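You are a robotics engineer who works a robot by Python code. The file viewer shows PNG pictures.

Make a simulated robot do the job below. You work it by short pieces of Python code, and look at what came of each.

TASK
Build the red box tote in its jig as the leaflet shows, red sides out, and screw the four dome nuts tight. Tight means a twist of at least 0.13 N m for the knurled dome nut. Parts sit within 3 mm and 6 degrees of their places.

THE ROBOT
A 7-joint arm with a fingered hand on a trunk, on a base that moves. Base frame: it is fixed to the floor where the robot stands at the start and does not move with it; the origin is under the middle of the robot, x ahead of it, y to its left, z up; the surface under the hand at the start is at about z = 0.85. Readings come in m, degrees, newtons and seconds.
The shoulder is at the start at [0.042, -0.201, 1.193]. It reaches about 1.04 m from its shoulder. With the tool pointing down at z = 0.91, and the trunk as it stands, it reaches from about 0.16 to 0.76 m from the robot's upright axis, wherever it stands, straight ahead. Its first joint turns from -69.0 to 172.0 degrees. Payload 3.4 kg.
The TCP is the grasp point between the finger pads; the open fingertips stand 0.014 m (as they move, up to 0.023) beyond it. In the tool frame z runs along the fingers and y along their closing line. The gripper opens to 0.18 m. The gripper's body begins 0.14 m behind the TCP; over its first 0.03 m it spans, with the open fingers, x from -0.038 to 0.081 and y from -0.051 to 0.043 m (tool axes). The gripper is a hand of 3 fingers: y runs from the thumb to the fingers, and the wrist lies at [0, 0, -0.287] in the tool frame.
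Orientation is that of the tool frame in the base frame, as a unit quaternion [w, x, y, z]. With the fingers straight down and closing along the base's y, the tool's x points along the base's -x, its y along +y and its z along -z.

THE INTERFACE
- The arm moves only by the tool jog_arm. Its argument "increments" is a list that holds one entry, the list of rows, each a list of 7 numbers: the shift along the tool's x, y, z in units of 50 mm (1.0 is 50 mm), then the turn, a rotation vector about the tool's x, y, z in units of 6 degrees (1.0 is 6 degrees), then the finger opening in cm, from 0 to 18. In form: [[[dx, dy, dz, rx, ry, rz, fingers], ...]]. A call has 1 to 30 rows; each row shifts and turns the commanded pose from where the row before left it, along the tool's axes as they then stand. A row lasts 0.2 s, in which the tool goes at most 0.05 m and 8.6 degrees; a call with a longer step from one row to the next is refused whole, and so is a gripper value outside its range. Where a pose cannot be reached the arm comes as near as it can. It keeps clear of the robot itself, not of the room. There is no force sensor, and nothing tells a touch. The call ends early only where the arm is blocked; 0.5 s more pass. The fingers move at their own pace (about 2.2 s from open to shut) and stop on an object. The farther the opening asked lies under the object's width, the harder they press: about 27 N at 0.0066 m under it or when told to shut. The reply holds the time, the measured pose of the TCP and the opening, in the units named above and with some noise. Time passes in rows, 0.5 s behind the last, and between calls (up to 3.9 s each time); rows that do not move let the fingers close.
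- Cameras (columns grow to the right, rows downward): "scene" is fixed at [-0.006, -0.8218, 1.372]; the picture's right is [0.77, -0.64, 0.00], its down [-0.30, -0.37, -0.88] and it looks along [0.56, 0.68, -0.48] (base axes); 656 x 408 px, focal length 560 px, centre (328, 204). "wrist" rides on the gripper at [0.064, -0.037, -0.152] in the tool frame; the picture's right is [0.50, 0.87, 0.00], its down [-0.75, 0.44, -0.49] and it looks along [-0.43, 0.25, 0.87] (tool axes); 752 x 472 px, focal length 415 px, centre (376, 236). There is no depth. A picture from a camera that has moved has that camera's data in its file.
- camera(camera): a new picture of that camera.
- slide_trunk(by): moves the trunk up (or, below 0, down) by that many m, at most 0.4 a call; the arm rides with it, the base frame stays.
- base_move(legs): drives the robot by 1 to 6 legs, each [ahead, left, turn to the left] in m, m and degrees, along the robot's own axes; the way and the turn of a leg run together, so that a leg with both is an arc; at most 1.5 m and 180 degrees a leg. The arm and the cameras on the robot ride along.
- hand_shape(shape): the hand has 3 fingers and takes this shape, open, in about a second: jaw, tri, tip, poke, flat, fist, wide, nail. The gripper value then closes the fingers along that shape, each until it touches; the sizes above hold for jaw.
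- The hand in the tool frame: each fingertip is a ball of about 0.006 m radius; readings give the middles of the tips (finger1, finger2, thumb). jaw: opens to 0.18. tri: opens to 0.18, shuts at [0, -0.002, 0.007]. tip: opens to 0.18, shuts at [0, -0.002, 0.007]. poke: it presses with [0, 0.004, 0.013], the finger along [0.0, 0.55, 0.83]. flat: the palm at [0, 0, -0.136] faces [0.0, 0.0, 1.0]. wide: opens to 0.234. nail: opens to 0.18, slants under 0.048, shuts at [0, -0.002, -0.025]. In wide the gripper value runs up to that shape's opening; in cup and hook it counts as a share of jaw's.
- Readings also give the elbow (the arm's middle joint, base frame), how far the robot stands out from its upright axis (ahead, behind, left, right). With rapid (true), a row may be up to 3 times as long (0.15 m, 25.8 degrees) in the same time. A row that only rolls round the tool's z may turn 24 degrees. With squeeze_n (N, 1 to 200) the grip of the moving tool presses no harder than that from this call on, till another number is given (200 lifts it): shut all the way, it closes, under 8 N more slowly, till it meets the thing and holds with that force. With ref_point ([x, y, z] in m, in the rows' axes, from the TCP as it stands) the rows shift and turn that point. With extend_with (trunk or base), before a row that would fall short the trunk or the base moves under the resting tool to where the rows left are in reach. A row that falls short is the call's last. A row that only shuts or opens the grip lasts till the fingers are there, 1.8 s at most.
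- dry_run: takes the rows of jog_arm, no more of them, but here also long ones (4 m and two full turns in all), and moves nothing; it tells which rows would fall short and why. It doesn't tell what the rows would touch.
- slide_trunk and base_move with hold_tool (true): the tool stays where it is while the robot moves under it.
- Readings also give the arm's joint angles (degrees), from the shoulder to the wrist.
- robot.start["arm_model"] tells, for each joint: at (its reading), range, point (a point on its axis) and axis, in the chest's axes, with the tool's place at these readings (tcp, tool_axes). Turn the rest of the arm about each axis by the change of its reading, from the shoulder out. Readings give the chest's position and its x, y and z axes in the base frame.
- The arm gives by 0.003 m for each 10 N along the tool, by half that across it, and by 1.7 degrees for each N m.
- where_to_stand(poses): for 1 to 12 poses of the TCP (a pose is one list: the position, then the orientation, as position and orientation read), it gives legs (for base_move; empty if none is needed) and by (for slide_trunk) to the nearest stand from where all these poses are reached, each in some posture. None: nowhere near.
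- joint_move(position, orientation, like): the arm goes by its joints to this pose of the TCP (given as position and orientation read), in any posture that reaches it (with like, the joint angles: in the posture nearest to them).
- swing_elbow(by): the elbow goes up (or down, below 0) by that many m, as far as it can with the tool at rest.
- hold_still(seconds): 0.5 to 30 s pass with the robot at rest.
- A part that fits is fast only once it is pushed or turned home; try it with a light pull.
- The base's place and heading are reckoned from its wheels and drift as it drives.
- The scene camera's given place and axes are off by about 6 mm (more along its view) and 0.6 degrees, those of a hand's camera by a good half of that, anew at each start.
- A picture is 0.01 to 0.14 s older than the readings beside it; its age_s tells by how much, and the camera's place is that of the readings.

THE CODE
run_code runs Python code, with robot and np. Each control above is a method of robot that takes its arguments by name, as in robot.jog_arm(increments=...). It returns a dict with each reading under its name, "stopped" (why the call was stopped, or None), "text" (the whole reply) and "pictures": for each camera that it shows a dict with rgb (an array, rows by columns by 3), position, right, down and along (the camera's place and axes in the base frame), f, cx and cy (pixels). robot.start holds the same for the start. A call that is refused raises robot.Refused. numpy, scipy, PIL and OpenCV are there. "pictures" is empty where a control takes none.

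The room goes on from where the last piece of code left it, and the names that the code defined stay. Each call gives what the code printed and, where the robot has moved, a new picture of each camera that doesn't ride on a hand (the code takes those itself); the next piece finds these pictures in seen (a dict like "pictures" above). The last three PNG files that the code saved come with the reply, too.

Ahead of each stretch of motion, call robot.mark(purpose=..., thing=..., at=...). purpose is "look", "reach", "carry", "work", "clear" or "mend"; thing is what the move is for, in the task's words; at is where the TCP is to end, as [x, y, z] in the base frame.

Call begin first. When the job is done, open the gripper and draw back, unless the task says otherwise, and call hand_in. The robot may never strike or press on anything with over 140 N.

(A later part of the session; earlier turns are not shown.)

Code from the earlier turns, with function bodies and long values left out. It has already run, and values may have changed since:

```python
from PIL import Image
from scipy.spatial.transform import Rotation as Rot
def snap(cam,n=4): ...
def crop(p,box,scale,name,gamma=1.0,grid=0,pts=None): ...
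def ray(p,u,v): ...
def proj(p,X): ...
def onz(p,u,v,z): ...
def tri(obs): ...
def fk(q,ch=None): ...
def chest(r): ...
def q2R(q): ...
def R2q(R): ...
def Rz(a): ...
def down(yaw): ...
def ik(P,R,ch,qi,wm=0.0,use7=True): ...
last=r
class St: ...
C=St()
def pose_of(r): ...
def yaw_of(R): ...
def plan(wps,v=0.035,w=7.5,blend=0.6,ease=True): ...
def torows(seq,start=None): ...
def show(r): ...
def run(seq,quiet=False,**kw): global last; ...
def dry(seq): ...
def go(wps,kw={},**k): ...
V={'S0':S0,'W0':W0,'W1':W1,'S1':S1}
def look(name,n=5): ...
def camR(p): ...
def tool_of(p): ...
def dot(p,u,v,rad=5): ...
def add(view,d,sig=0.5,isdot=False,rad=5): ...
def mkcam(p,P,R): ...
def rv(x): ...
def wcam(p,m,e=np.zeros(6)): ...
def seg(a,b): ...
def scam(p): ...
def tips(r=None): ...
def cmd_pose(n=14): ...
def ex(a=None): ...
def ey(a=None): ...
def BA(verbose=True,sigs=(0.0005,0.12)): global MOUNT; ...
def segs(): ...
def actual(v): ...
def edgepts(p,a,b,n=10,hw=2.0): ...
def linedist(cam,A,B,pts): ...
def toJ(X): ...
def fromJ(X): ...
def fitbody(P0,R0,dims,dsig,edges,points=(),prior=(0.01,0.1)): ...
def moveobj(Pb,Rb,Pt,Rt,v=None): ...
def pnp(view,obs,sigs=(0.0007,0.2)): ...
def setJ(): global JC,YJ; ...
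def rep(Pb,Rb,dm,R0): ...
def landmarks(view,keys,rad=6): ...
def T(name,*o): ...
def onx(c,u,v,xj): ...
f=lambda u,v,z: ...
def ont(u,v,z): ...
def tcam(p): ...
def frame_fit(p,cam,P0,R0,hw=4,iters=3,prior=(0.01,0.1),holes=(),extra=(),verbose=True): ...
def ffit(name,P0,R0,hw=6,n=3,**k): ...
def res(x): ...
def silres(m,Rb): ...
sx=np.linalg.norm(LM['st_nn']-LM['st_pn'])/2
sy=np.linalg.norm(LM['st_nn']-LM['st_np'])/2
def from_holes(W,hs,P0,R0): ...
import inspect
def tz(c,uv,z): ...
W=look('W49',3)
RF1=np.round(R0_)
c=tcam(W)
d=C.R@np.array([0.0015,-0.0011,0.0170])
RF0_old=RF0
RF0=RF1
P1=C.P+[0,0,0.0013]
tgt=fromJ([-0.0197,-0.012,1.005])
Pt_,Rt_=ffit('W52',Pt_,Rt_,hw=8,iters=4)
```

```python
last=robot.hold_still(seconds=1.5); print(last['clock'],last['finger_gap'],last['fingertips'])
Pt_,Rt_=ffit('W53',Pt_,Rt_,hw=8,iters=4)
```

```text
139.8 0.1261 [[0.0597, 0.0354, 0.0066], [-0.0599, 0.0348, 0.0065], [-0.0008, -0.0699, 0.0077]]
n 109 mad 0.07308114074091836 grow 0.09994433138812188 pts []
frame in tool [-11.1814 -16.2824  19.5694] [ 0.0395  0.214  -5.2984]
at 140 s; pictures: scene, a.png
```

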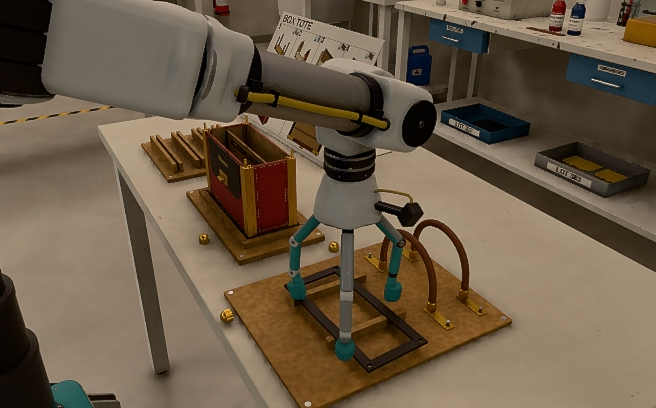

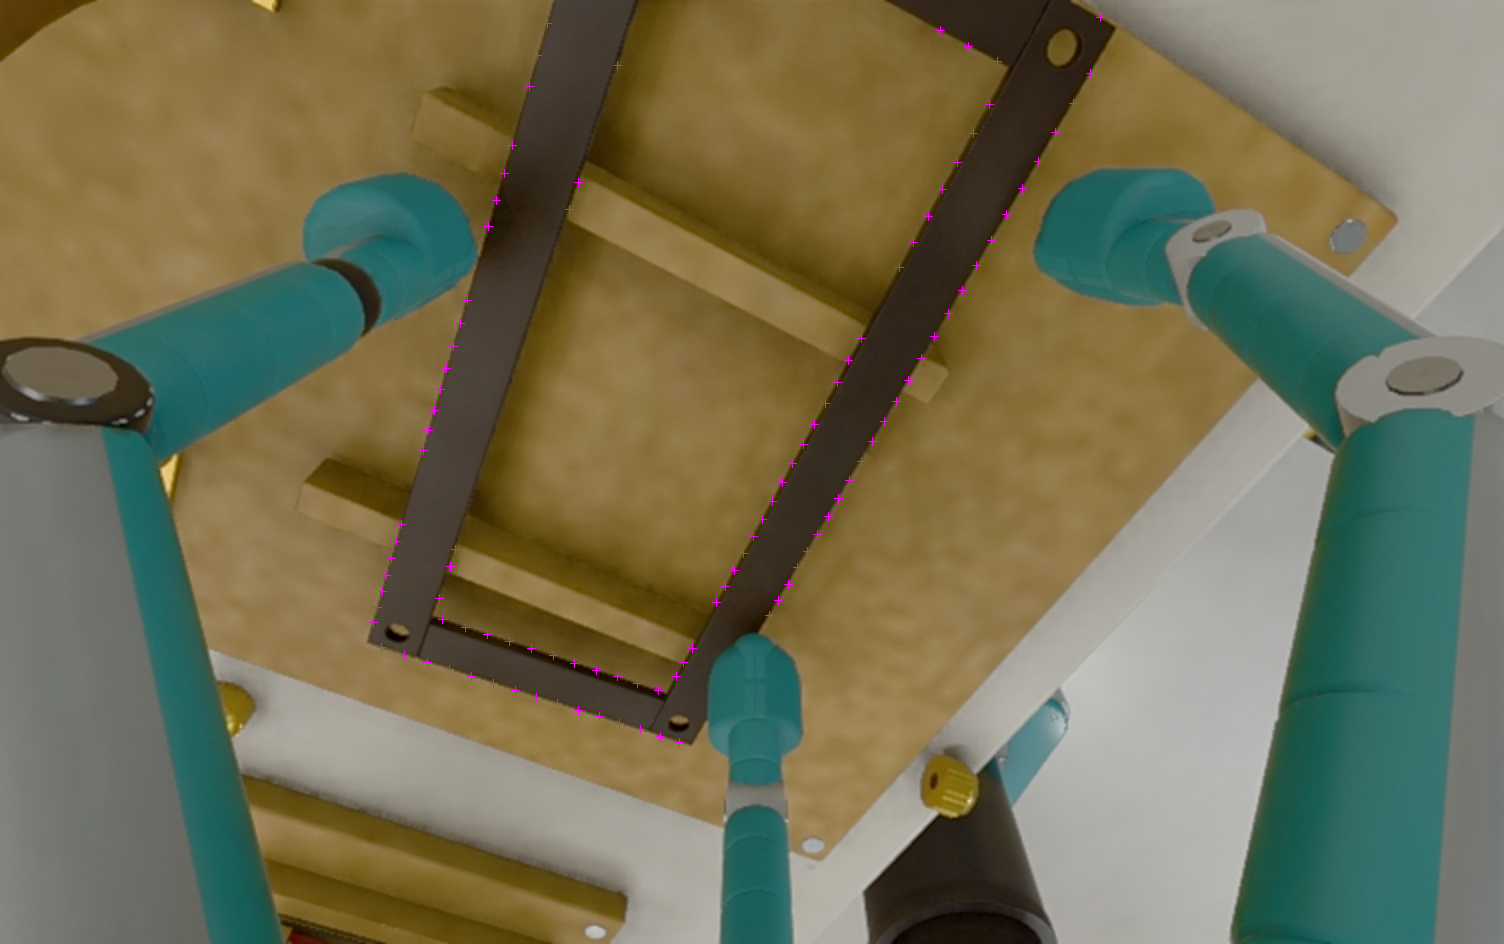

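```python
W=V['W53']; Pa,Ra=tool_of(W); Pf=Pa+Ra@Pt_; Rf=Ra@Rt_
yawf=np.degrees(np.arctan2(Rf[1,0],Rf[0,0])); print('frame J',toJ(Pf)*1000,yawf,Pa-C.P)
TH=6.1; Rx=lambda a: rv(np.radians([a,0,0]))
RF0=RF0_old
Rdes=Rx(-TH)@RF0
Pdes=np.array([0,0.0306,0.0071])+Rdes@[0,-0.009,0.0015]
Rg=Rz(yawf)@Rdes.T; Pg=Pf-Rg@Pdes
print(Pdes,Pg,Rg)
for nm,t in (('f1',[.057,.033,.0071]),('f2',[-.057,.033,.0071]),('th',[0,-.066,.0071]),('thc',[0,-.0585,.0071])):
    print(nm,Rz(yawf).T@(Pg+Rg@t-Pf)*1000)
Pc=Pg-[0.0015,-0.0008,0]
robot.mark(purpose='mend',thing='top frame',at=Pc.tolist())
seq=plan([(Pc+[0,0,0.019],Rg,12.4),(Pc+[0,0,0.010],None,None,0.01)],w=8,blend=0.4); dry(seq); run(seq)
W=look('W54',3); Pa,Ra=tool_of(W)
P,R,Us=frame_fit(W,tcam(W),Ra.T@(Pf-Pa),Ra.T@Rf,hw=8,iters=4)
print(P*1000,np.degrees(Rot.from_matrix(R@Rdes.T).as_rotvec()))
crop(W,(0,0,752,472),2,'a.png',0.6,0,Us); print(last['fingertips'])
```

```text
frame J [   0.9475 -350.8439  874.7462] -6.509361508228543 [ 0.0017 -0.0004 -0.0017]
[0.     0.0394 0.0047] [ 0.4165 -0.3424  0.8836] [[ 0.9936 -0.1127  0.012 ]
 [-0.1134 -0.9879  0.1056]
 [ 0.     -0.1063 -0.9943]]
f1 [57.      6.6136 -1.755 ]
f2 [-57.       6.6136  -1.755 ]
th [  0.     105.053    8.7651]
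thc [ 0.     97.5955  7.9681]
14 rows: every row is in reach
fingertips at the last pose, as now bent (base frame): [[0.472, -0.383, 0.883], [0.353, -0.369, 0.883], [0.424, -0.272, 0.894]]
t 143.1 P [ 0.4167 -0.3423  0.8939] err mm [ 1.7 -0.7  0.3] rot err [-0.01 -0.    0.08] yaw 173.6 gap 0.1239 q [54.8, 88.9, -74.8, 90.7, -84.9, 68.6, -84.0] stopped None
n 150 mad 0.06268737903253765 grow 0.08574517195318039 pts []
[ 0.4504 40.6004 14.7273] [ 0.1625 -0.1728 -0.0312]
[[0.0591, 0.0336, 0.0067], [-0.0585, 0.0356, 0.0071], [0.0, -0.0688, 0.0071]]
at 143 s; pictures: scene, a.png
```

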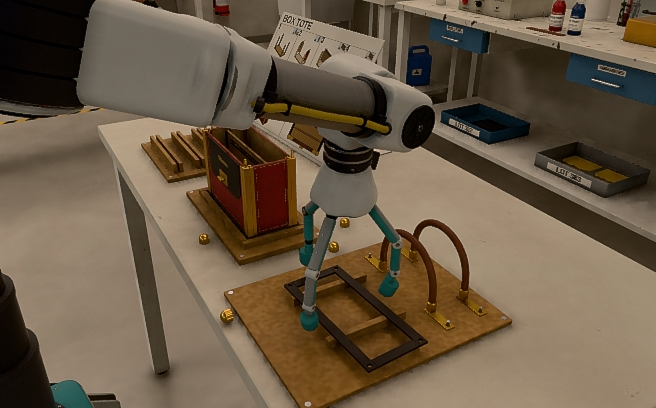

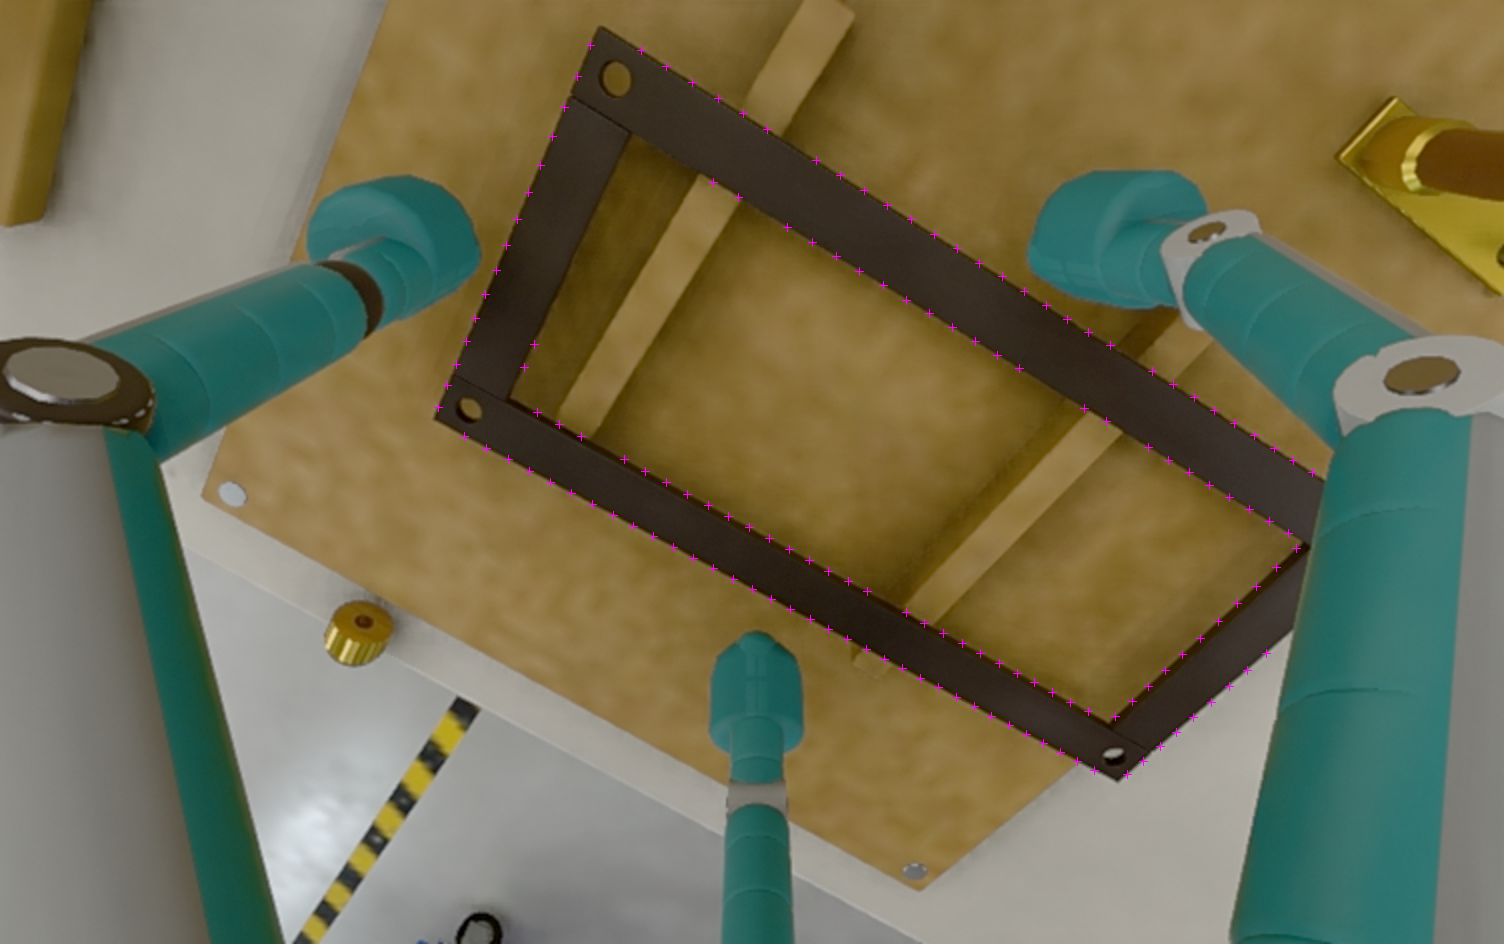

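```python
d=C.R@(P-Pdes)
go([(C.P+d,None,12.0,0.006)],blend=0.4)
P,R=ffit('W55',Pdes,Rdes,hw=6); print((P-Pdes)*1000,np.degrees(Rot.from_matrix(R@Rdes.T).as_rotvec()),last['fingertips'])
hz=(P+R@[0,0.009,-0.0015]); print('hinge mid-face in tool',hz*1000)
dz=hz[2]-0.0071
if abs(dz)<0.0008:
    run([(C.P,C.R,11.3),(C.P,C.R,10.6),(C.P,C.R,10.6),(C.P,C.R,10.6)],squeeze_n=10)
    Pt_,Rt_=ffit('W56',P,R,hw=6); print(last['fingertips'])
```

```text
t 144.2 P [ 0.4168 -0.344   0.8842] err mm [ 1.4 -2.2  0.8] rot err [-0.01  0.11  0.09] yaw 173.6 gap 0.1189 q [54.0, 88.3, -75.2, 89.9, -84.9, 67.5, -84.3] stopped None
n 140 mad 0.06968269237592961 grow 0.09141144181301249 pts []
frame in tool [ 0.0018 39.5002  4.052 ] [-5.9937 -0.0843  0.0859]
[ 0.0018  0.1106 -0.6001] [ 0.1063 -0.0796  0.0902] [[0.0569, 0.0335, 0.0077], [-0.0588, 0.033, 0.0066], [0.0007, -0.0659, 0.0069]]
hinge mid-face in tool [ 0.0123 30.706   6.4836]
t 146.5 P [ 0.417  -0.3443  0.8843] err mm [ 1.6 -2.5  0.9] rot err [-0.01 -0.    0.08] yaw 173.6 gap 0.1081 q [54.0, 88.3, -75.2, 89.9, -84.9, 67.5, -84.3] stopped None
n 132 mad 0.06307372696886361 grow 0.09282387725483554 pts []
frame in tool [ 0.0026 35.9998  4.4608] [-5.9832 -0.0886  0.2248]
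[[0.0529, 0.0312, 0.0073], [-0.0535, 0.0297, 0.0069], [-0.0003, -0.0596, 0.0075]]
at 147 s; pictures: scene, a.png
```

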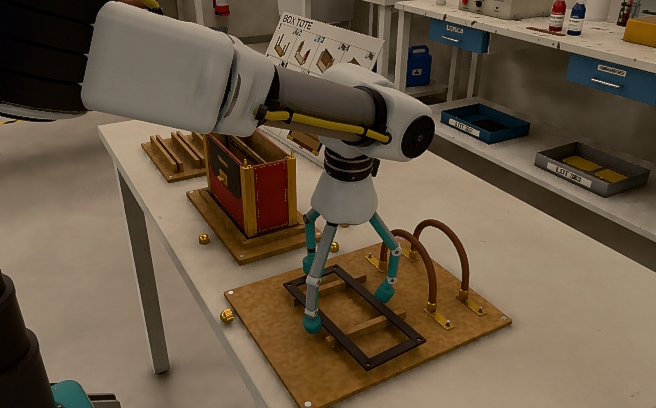

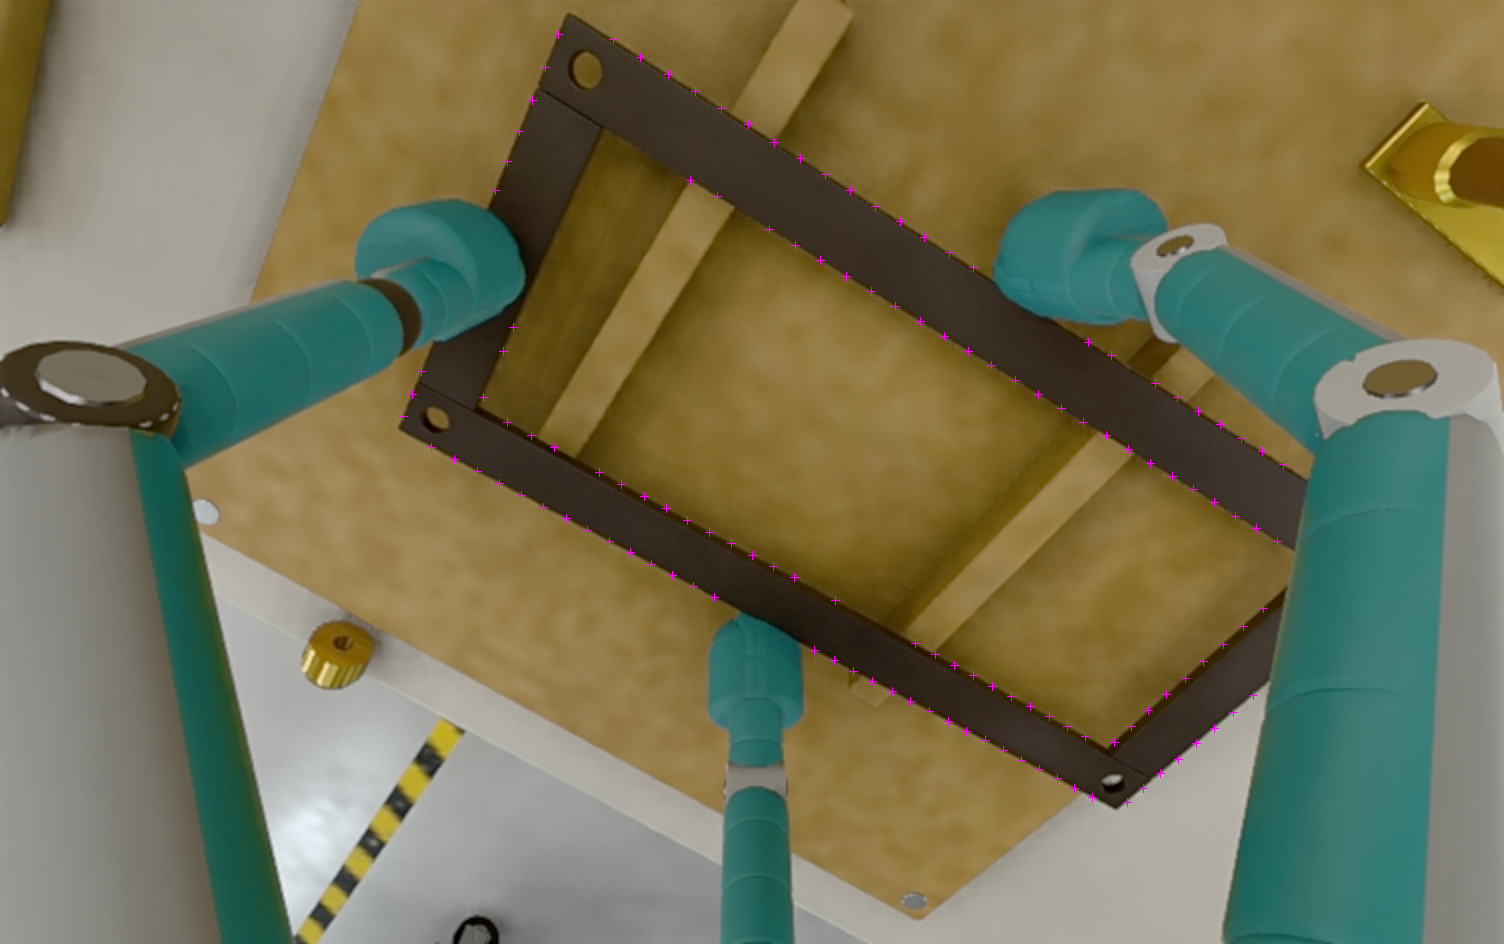

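```python
tgt=fromJ([0,0.036,1.008])
robot.mark(purpose='carry',thing='top frame',at=tgt.tolist())
go([(C.P+[0,0,0.003],None,None,0.0015),(C.P+[0,0,0.010],None,None,0.004)],blend=0.4)
Pt_,Rt_=ffit('W57',Pt_,Rt_,hw=8,iters=4); print(last['fingertips'])
```

```text
t 148.2 P [ 0.4165 -0.3418  0.8935] err mm [ 1.1 -0.   0.1] rot err [-0.01 -0.    0.08] yaw 173.6 gap 0.0954 q [54.5, 88.8, -74.5, 90.5, -84.8, 68.7, -84.1] stopped None
n 60 mad 0.12228067090220317 grow 0.03476461887889023 pts []
frame in tool [ 0.3881 35.7616  2.5256] [-7.0112  1.1754 -1.1464]
[[0.0519, 0.0259, 0.0074], [-0.0524, 0.0262, 0.0072], [0.0003, -0.05, 0.0076]]
at 149 s; pictures: scene, a.png
```

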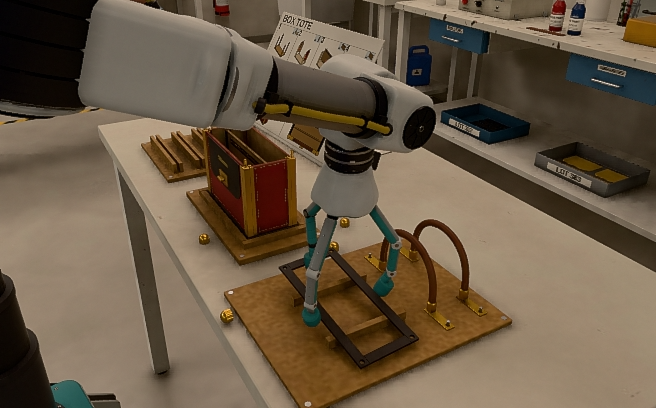

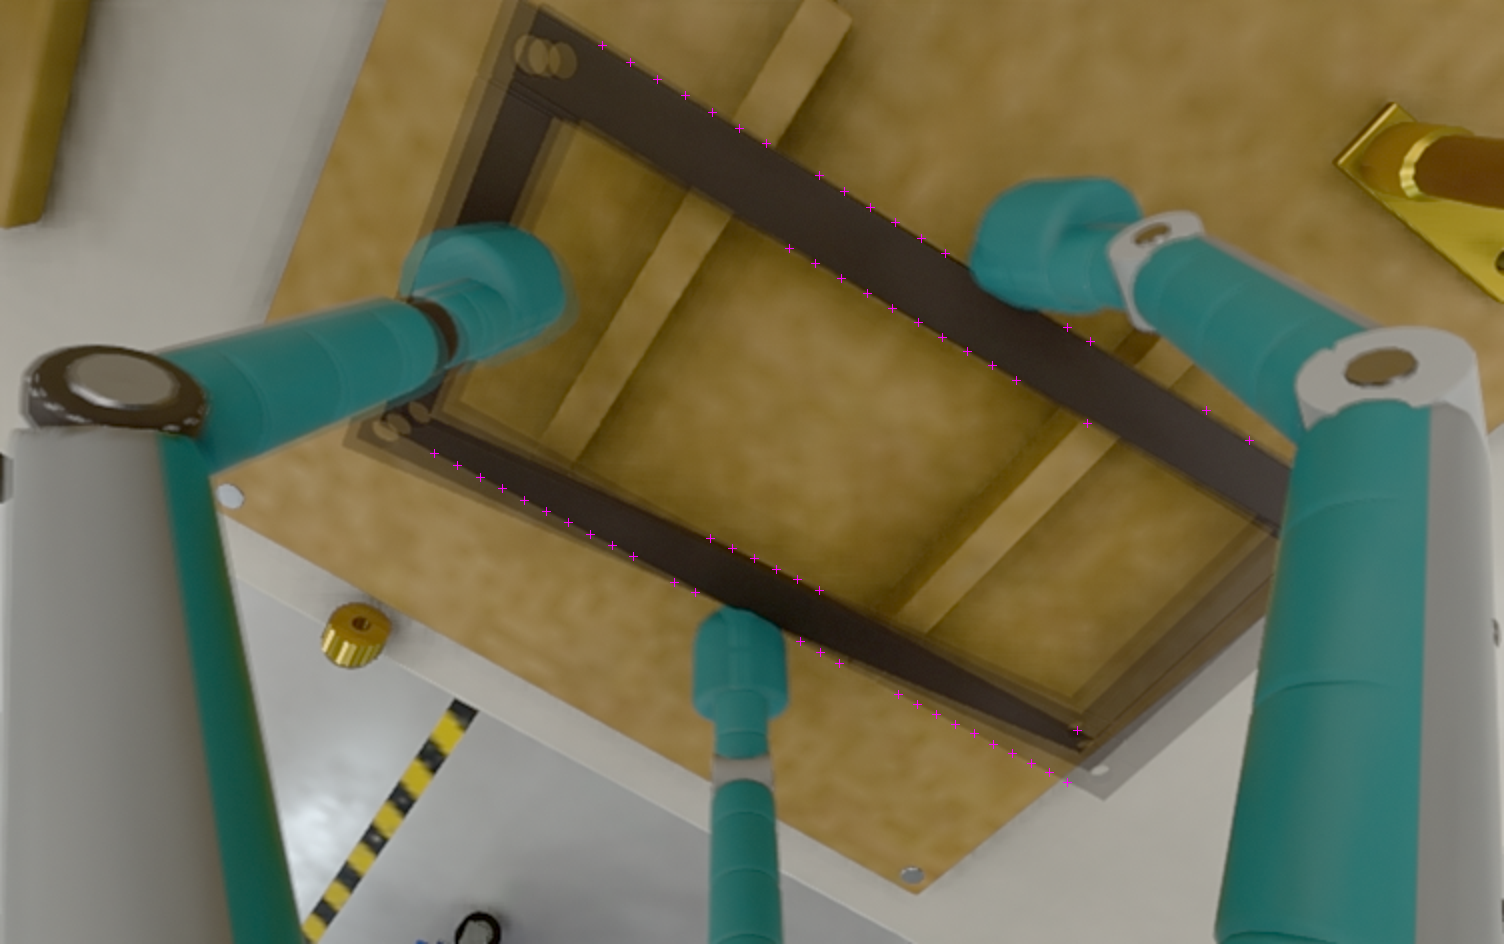

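```python
W=look('W58',1); crop(W,(0,0,752,472),2,'a.png',0.6)
S=snap('scene',1); crop(S,(220,200,470,400),4,'b.png',0.8)
r=robot.camera(camera='wrist'); print(r['text'])
```

```text
taken
at 149 s; pictures: a.png, b.png
```

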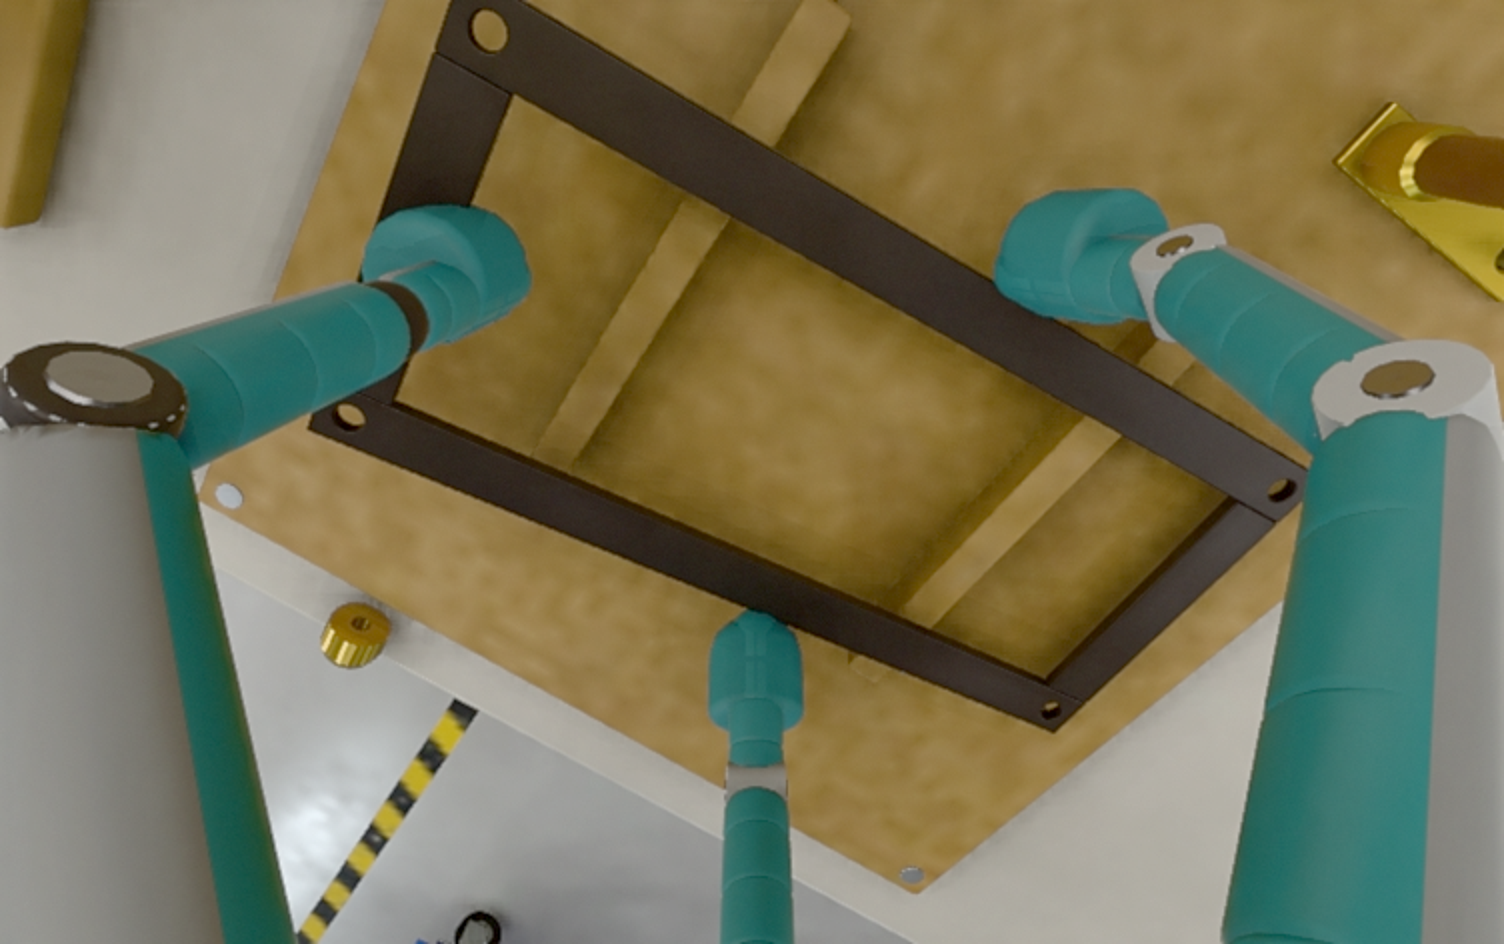

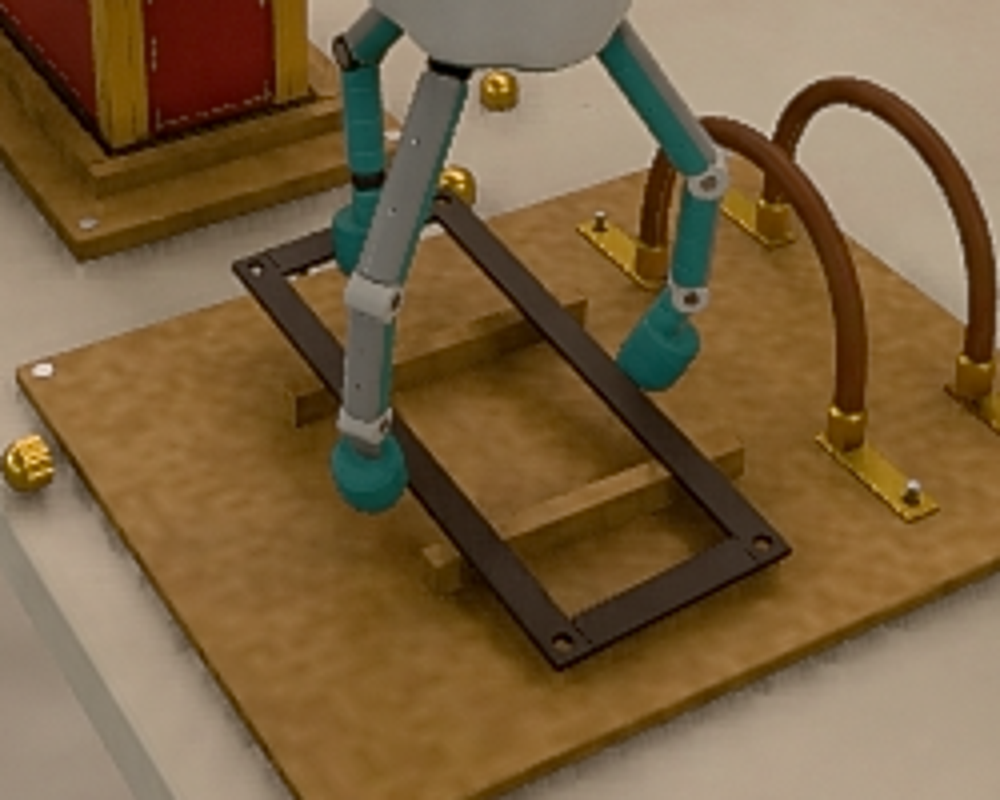

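```python
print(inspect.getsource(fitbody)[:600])
hs=[([sx,sy,0],(489/2,30/2),0.7),([-sx,sy,0],(348/2,415/2),0.7),([-sx,-sy,0],(1051/2,710/2),0.7),([sx,-sy,0],(1281/2,490/2),0.7)]
P,R=from_holes(V['W58'],hs,np.array([0,0.03,0.005]),Rdes)
print(P*1000,np.degrees(Rot.from_matrix(R@RF0.T).as_rotvec()))
Pt_,Rt_=ffit('W59',P,R,hw=5,n=2)
Pa,Ra=tool_of(V['W59']); Pw=Pa+Ra@Pt_; Rw=Ra@Rt_
print('world tilt',np.degrees(Rot.from_matrix(Rw).as_rotvec()),toJ(Pw)*1000)
for y in (0.103,0.07,-0.029,-0.103): print(y,(Pw+Rw@[0,y,-0.003])[2])
print('thumb in frame',Rt_.T@(np.array([0,-0.0585,0.0071])-Pt_)*1000,'finger',Rt_.T@(np.array([0.053,0.0305,0.0071])-Pt_)*1000)
```

```text
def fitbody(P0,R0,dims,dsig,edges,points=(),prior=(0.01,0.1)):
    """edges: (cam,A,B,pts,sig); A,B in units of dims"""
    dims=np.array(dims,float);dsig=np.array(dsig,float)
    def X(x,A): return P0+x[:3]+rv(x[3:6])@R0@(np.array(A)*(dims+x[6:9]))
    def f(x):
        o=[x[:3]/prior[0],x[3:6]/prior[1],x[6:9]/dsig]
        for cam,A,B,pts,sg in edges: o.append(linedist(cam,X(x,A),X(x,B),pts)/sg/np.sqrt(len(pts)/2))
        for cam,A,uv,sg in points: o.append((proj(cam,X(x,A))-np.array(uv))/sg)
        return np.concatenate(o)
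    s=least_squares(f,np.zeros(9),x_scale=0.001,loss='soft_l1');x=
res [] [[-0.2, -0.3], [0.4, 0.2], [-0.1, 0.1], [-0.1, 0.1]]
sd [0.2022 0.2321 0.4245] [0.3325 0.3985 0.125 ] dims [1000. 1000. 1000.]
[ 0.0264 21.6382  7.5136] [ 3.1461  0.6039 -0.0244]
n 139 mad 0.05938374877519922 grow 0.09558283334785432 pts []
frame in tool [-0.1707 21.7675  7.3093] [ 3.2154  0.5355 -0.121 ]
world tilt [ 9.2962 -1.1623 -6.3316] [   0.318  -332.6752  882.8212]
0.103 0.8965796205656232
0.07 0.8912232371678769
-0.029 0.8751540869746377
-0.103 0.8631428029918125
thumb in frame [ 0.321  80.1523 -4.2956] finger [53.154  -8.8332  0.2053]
at 149 s; pictures: a.png
```

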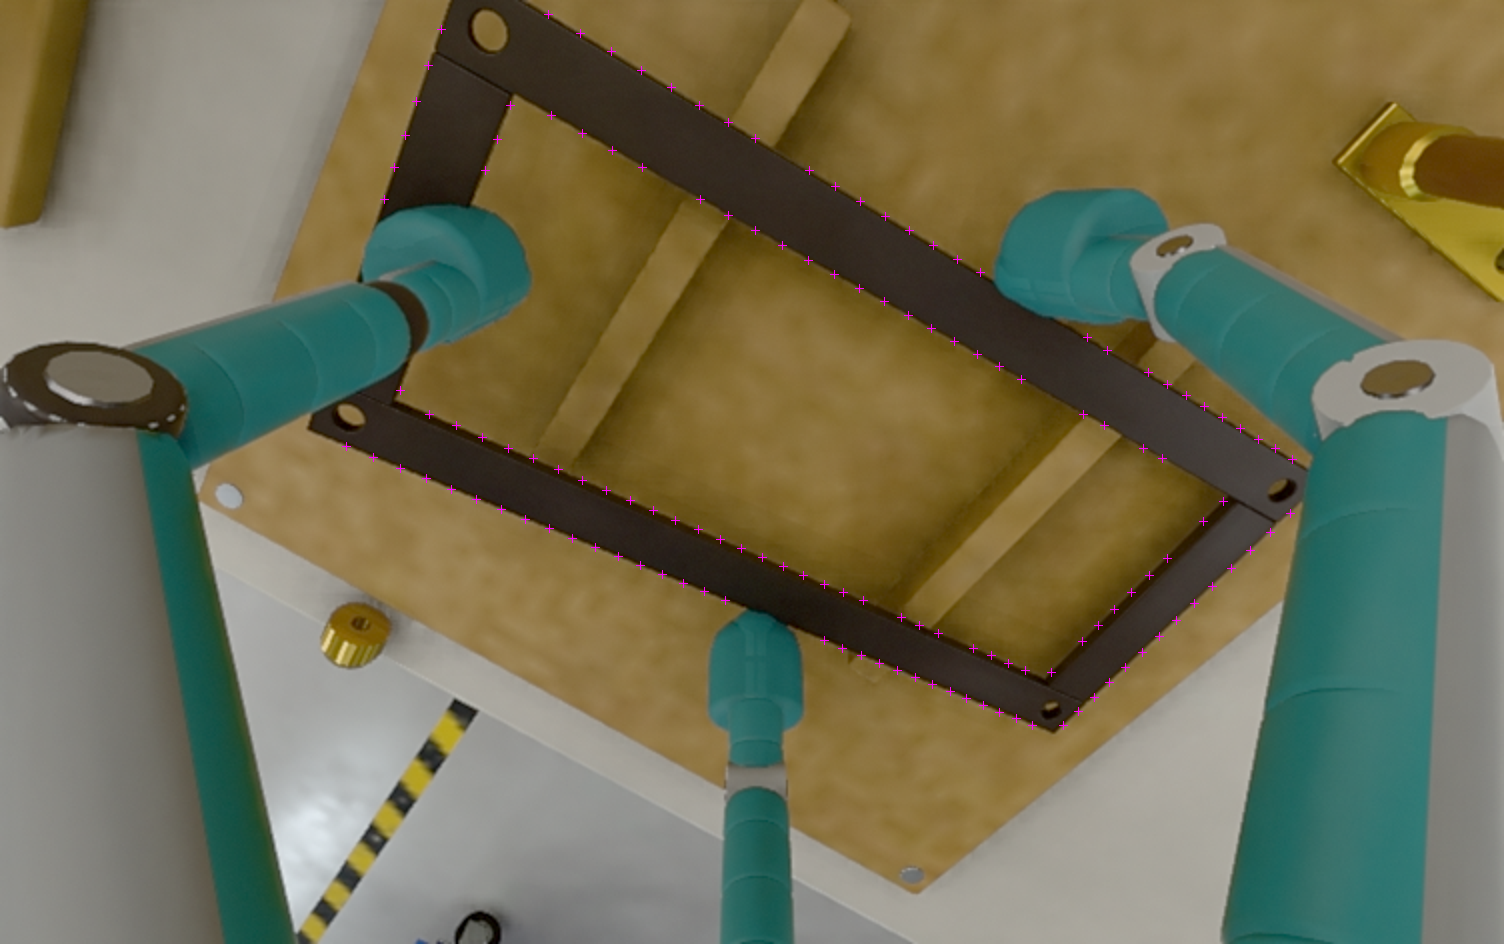

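```python
Pd=C.P-[0,0,0.010]
ef=Rz(-6.4)@[0,1,0]
robot.mark(purpose='mend',thing='top frame',at=(Pd+ef*0.0195).tolist())
go([(Pd,None,None,0.004)],blend=0.4)
P,R=ffit('W60',np.array([0,0.022,0.006]),Rdes,hw=8,iters=4); print(last['fingertips'])
print('thumb in frame',R.T@(np.array([0,-0.059,0.0071])-P)*1000,'finger',R.T@(np.array([0.053,0.0305,0.0071])-P)*1000)
```

```text
t 150.2 P [ 0.4169 -0.3434  0.8839] err mm [ 1.5 -1.6  0.5] rot err [-0.12  0.12  0.09] yaw 173.6 gap 0.1072 q [53.8, 88.2, -74.8, 89.8, -85.0, 67.7, -84.3] stopped None
n 132 mad 0.05843907006514623 grow 0.09756695662496398 pts []
frame in tool [ 0.0817 20.2075  6.9593] [-5.8961 -0.062  -0.0898]
[[0.0533, 0.03, 0.0073], [-0.0527, 0.0304, 0.0075], [-0.001, -0.0595, 0.0073]]
thumb in frame [ 0.0379 78.803   7.9966] finger [ 52.9028 -10.3092  -1.1444]
at 150 s; pictures: scene, a.png
```

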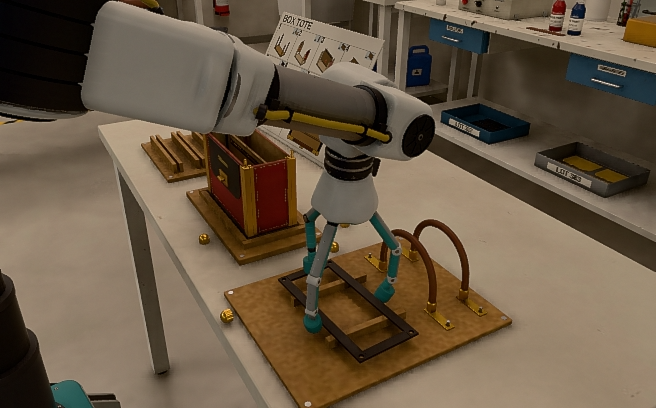

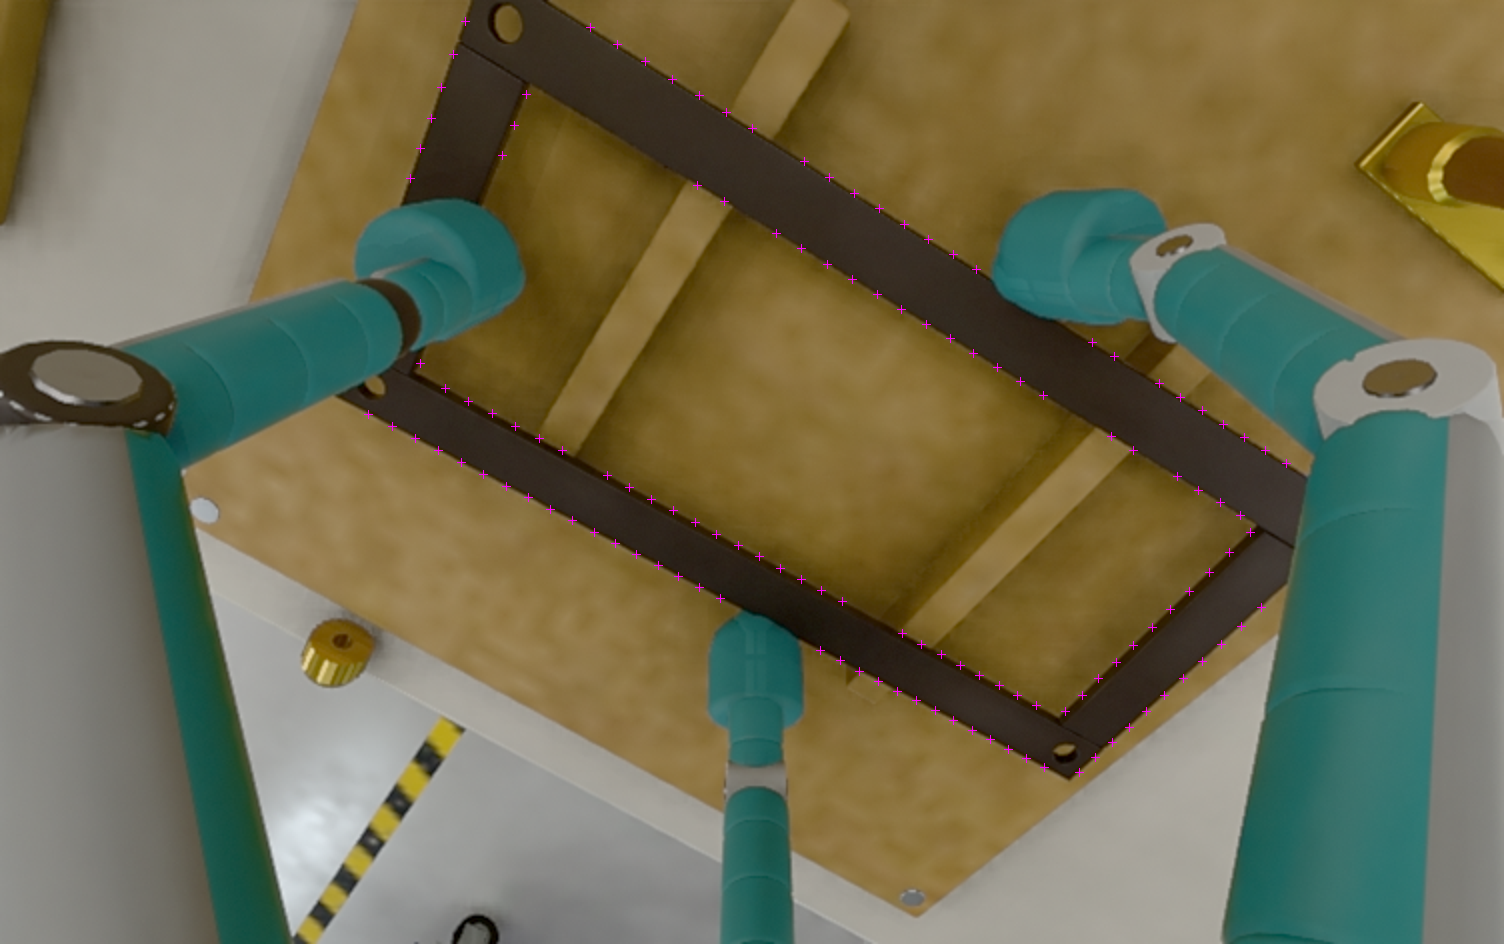

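```python
P1=C.P+ef*0.0213+[0,0,-0.0002]
run([(C.P,C.R,11.9)],quiet=True)
go([(P1,None,None,0.009)],blend=0.4)
P,R=ffit('W61',np.array([0,0.0414,0.0047]),Rdes,hw=8,iters=4)
fr=R.T@(np.array([0.053,0.0305,0.0071])-P)*1000; print('finger',fr)
if abs(fr[2]+1.5)<0.9 and 9<fr[1]<13.5:
    run([(C.P,C.R,g) for g in (11.2,10.5,9.5,8.6,8.6,8.6)],squeeze_n=10)
    Pt_,Rt_=ffit('W62',P,R,hw=12,iters=5); print(last['fingertips'])
    for t in last['fingertips']: print(Rt_.T@(np.array(t)-Pt_)*1000)
```

```text
t 152.5 P [ 0.4198 -0.3204  0.8826] err mm [ 2.   0.2 -0.6] rot err [-0.01 -0.    0.08] yaw 173.6 gap 0.1183 q [53.8, 87.3, -74.4, 92.4, -86.6, 67.7, -80.6] stopped None
n 132 mad 0.06992351655939523 grow 0.09118671410081698 pts []
frame in tool [-0.5947 42.7528  2.9486] [-6.0006 -0.1849 -0.2546]
finger [53.6605 12.3728 -2.6875]
at 152 s; pictures: scene, a.png
```

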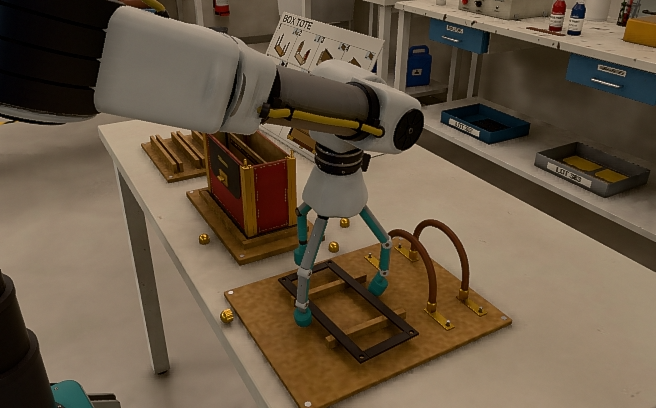

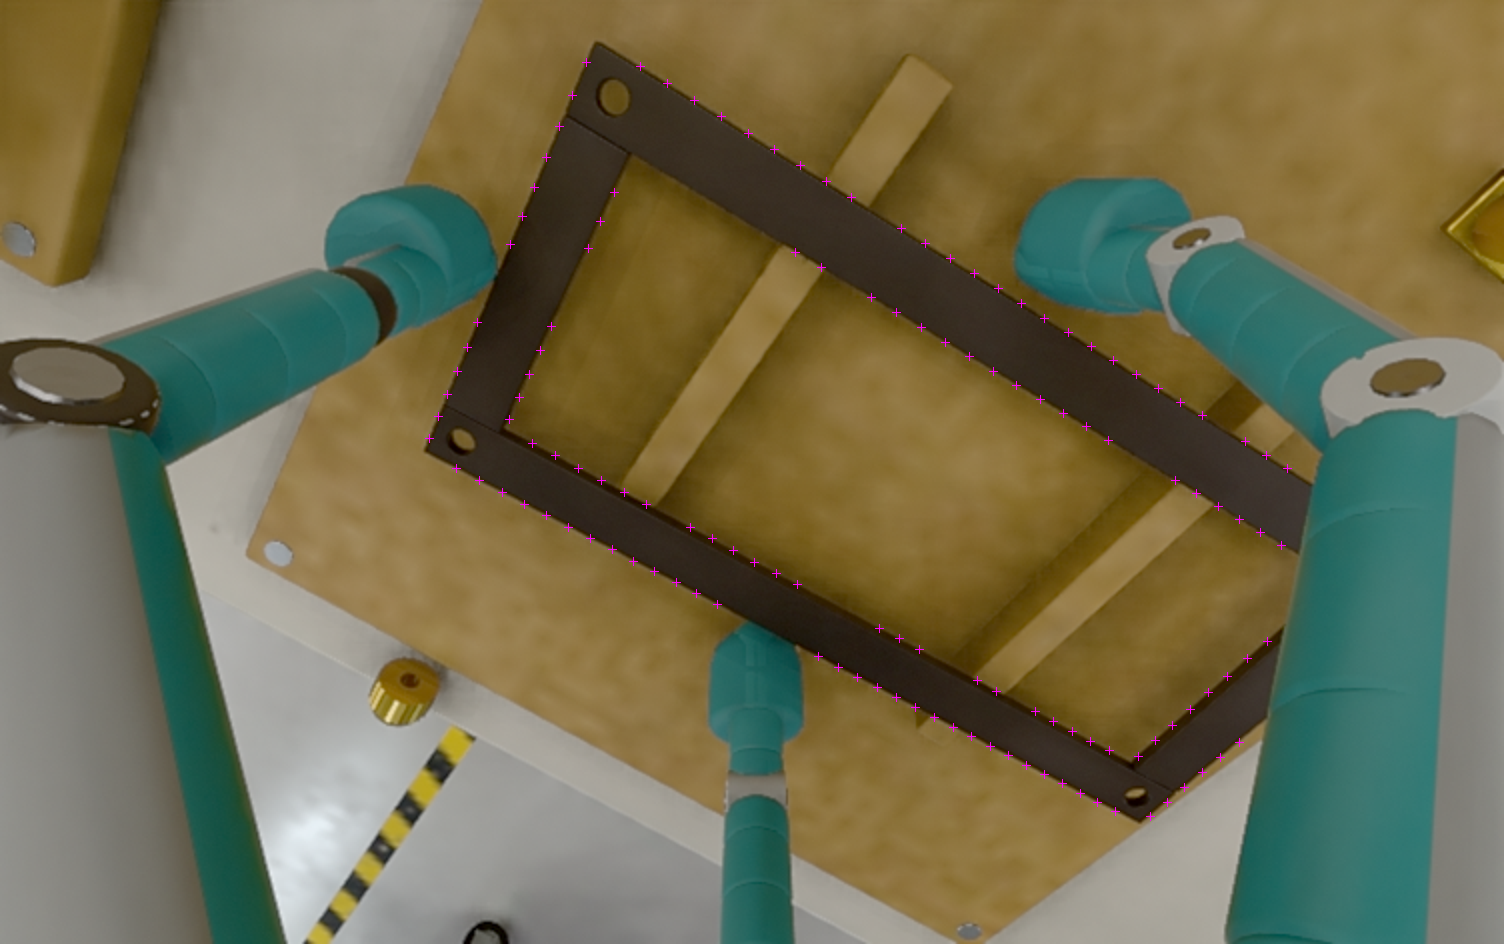

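```python
P1=C.P+[0,0,0.0016]-ef*0.001
run([(P1,C.R,11.9),(P1,C.R,11.9)]+[(P1,C.R,g) for g in (11.2,10.5,9.5,8.6,8.6,8.6)],squeeze_n=10)
Pt_,Rt_=ffit('W62',np.array([0,0.038,0.0047]),Rdes,hw=12,iters=5); print(last['fingertips'])
for t in last['fingertips']: print(Rt_.T@(np.array(t)-Pt_)*1000)
```

```text
t 155.2 P [ 0.4198 -0.3219  0.8846] err mm [ 2.1 -0.3 -0.2] rot err [-0.01 -0.    0.08] yaw 173.6 gap 0.0921 q [53.9, 87.3, -74.3, 92.2, -86.5, 67.9, -80.9] stopped None
n 99 mad 0.06507647317924986 grow 0.0892404724931868 pts []
frame in tool [-0.1711 37.0639  4.633 ] [-5.5573 -0.1455  0.0617]
[[0.0515, 0.0276, 0.007], [-0.0517, 0.028, 0.0065], [-0.0006, -0.0458, 0.0077]]
[51.6655  9.6978 -1.3057]
[-51.5349   9.153   -1.1138]
[-0.5205 82.7709  4.9708]
at 156 s; pictures: scene, a.png
```

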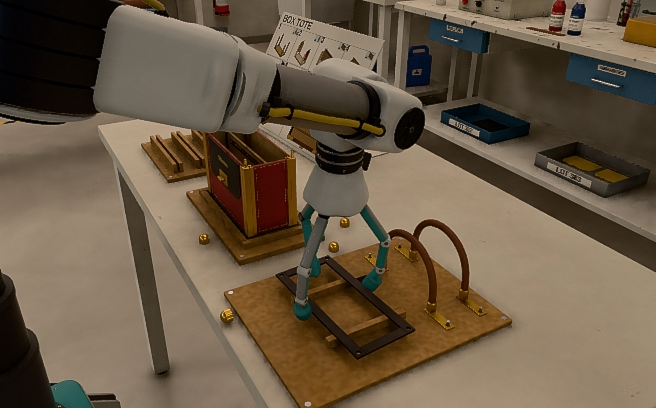

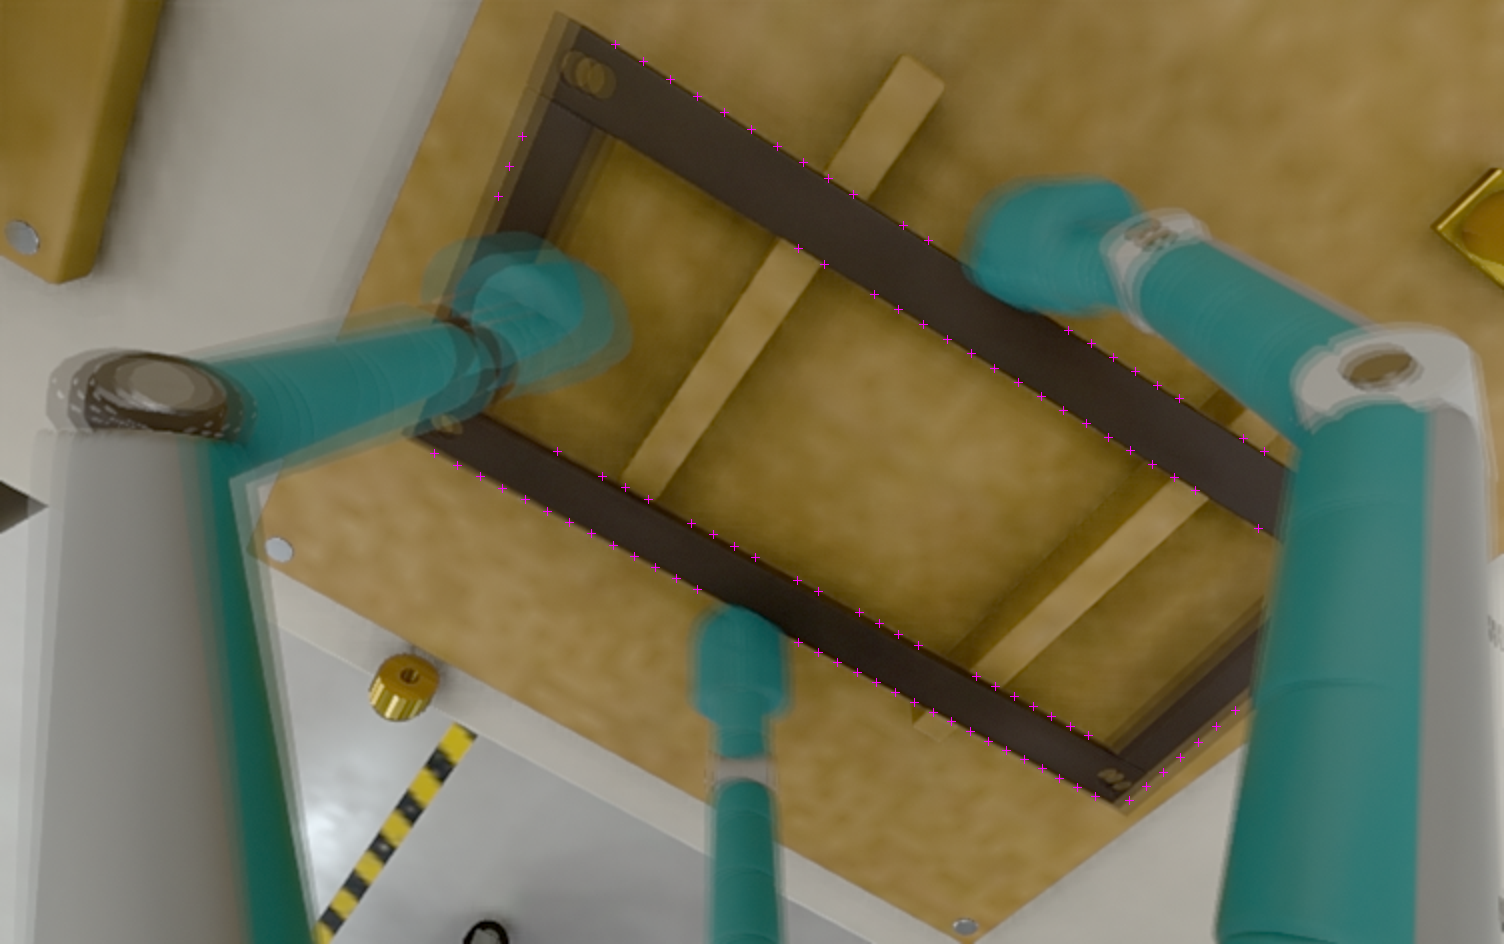

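```python
ims=[]
for i in range(4):
    r=robot.camera(camera='wrist'); p=r['pictures']['wrist']; ims.append(p['rgb'].copy()); print({k:v for k,v in r.items() if k not in('pictures',)},{k:v for k,v in p.items() if k!='rgb'})
a=np.vstack([np.hstack(ims[:2]),np.hstack(ims[2:])]); Image.fromarray(((a/255.)**0.6*255).astype(np.uint8)).save('b.png')
Pt_,Rt_=ffit('W63',Pt_,Rt_,hw=12,iters=5,n=1)
```

```text
{'stopped': None, 'text': 'taken', 'taken': ''} {'position': array([ 0.4855, -0.3092,  1.0389]), 'right': array([ 0.3997, -0.912 , -0.0925]), 'down': array([-0.8047, -0.3974,  0.4412]), 'along': array([-0.4391, -0.102 , -0.8926]), 'f': 414.6, 'cx': 376.0, 'cy': 236.0, 'age_s': 0.114}
{'stopped': None, 'text': 'taken', 'taken': ''} {'position': array([ 0.4855, -0.3092,  1.0389]), 'right': array([ 0.3997, -0.912 , -0.0925]), 'down': array([-0.8047, -0.3974,  0.4412]), 'along': array([-0.4391, -0.102 , -0.8926]), 'f': 414.6, 'cx': 376.0, 'cy': 236.0, 'age_s': 0.114}
{'stopped': None, 'text': 'taken', 'taken': ''} {'position': array([ 0.4855, -0.3092,  1.0389]), 'right': array([ 0.3997, -0.912 , -0.0925]), 'down': array([-0.8047, -0.3974,  0.4412]), 'along': array([-0.4391, -0.102 , -0.8926]), 'f': 414.6, 'cx': 376.0, 'cy': 236.0, 'age_s': 0.114}
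{'stopped': None, 'text': 'taken', 'taken': ''} {'position': array([ 0.4855, -0.3092,  1.0389]), 'right': array([ 0.3997, -0.912 , -0.0925]), 'down': array([-0.8047, -0.3974,  0.4412]), 'along': array([-0.4391, -0.102 , -0.8926]), 'f': 414.6, 'cx': 376.0, 'cy': 236.0, 'age_s': 0.114}
n 126 mad 0.061114869765714244 grow 0.08918140203506002 pts []
frame in tool [-0.0066 35.3018  4.582 ] [-5.2964 -0.1068 -0.245 ]
at 156 s; pictures: b.png, a.png
```

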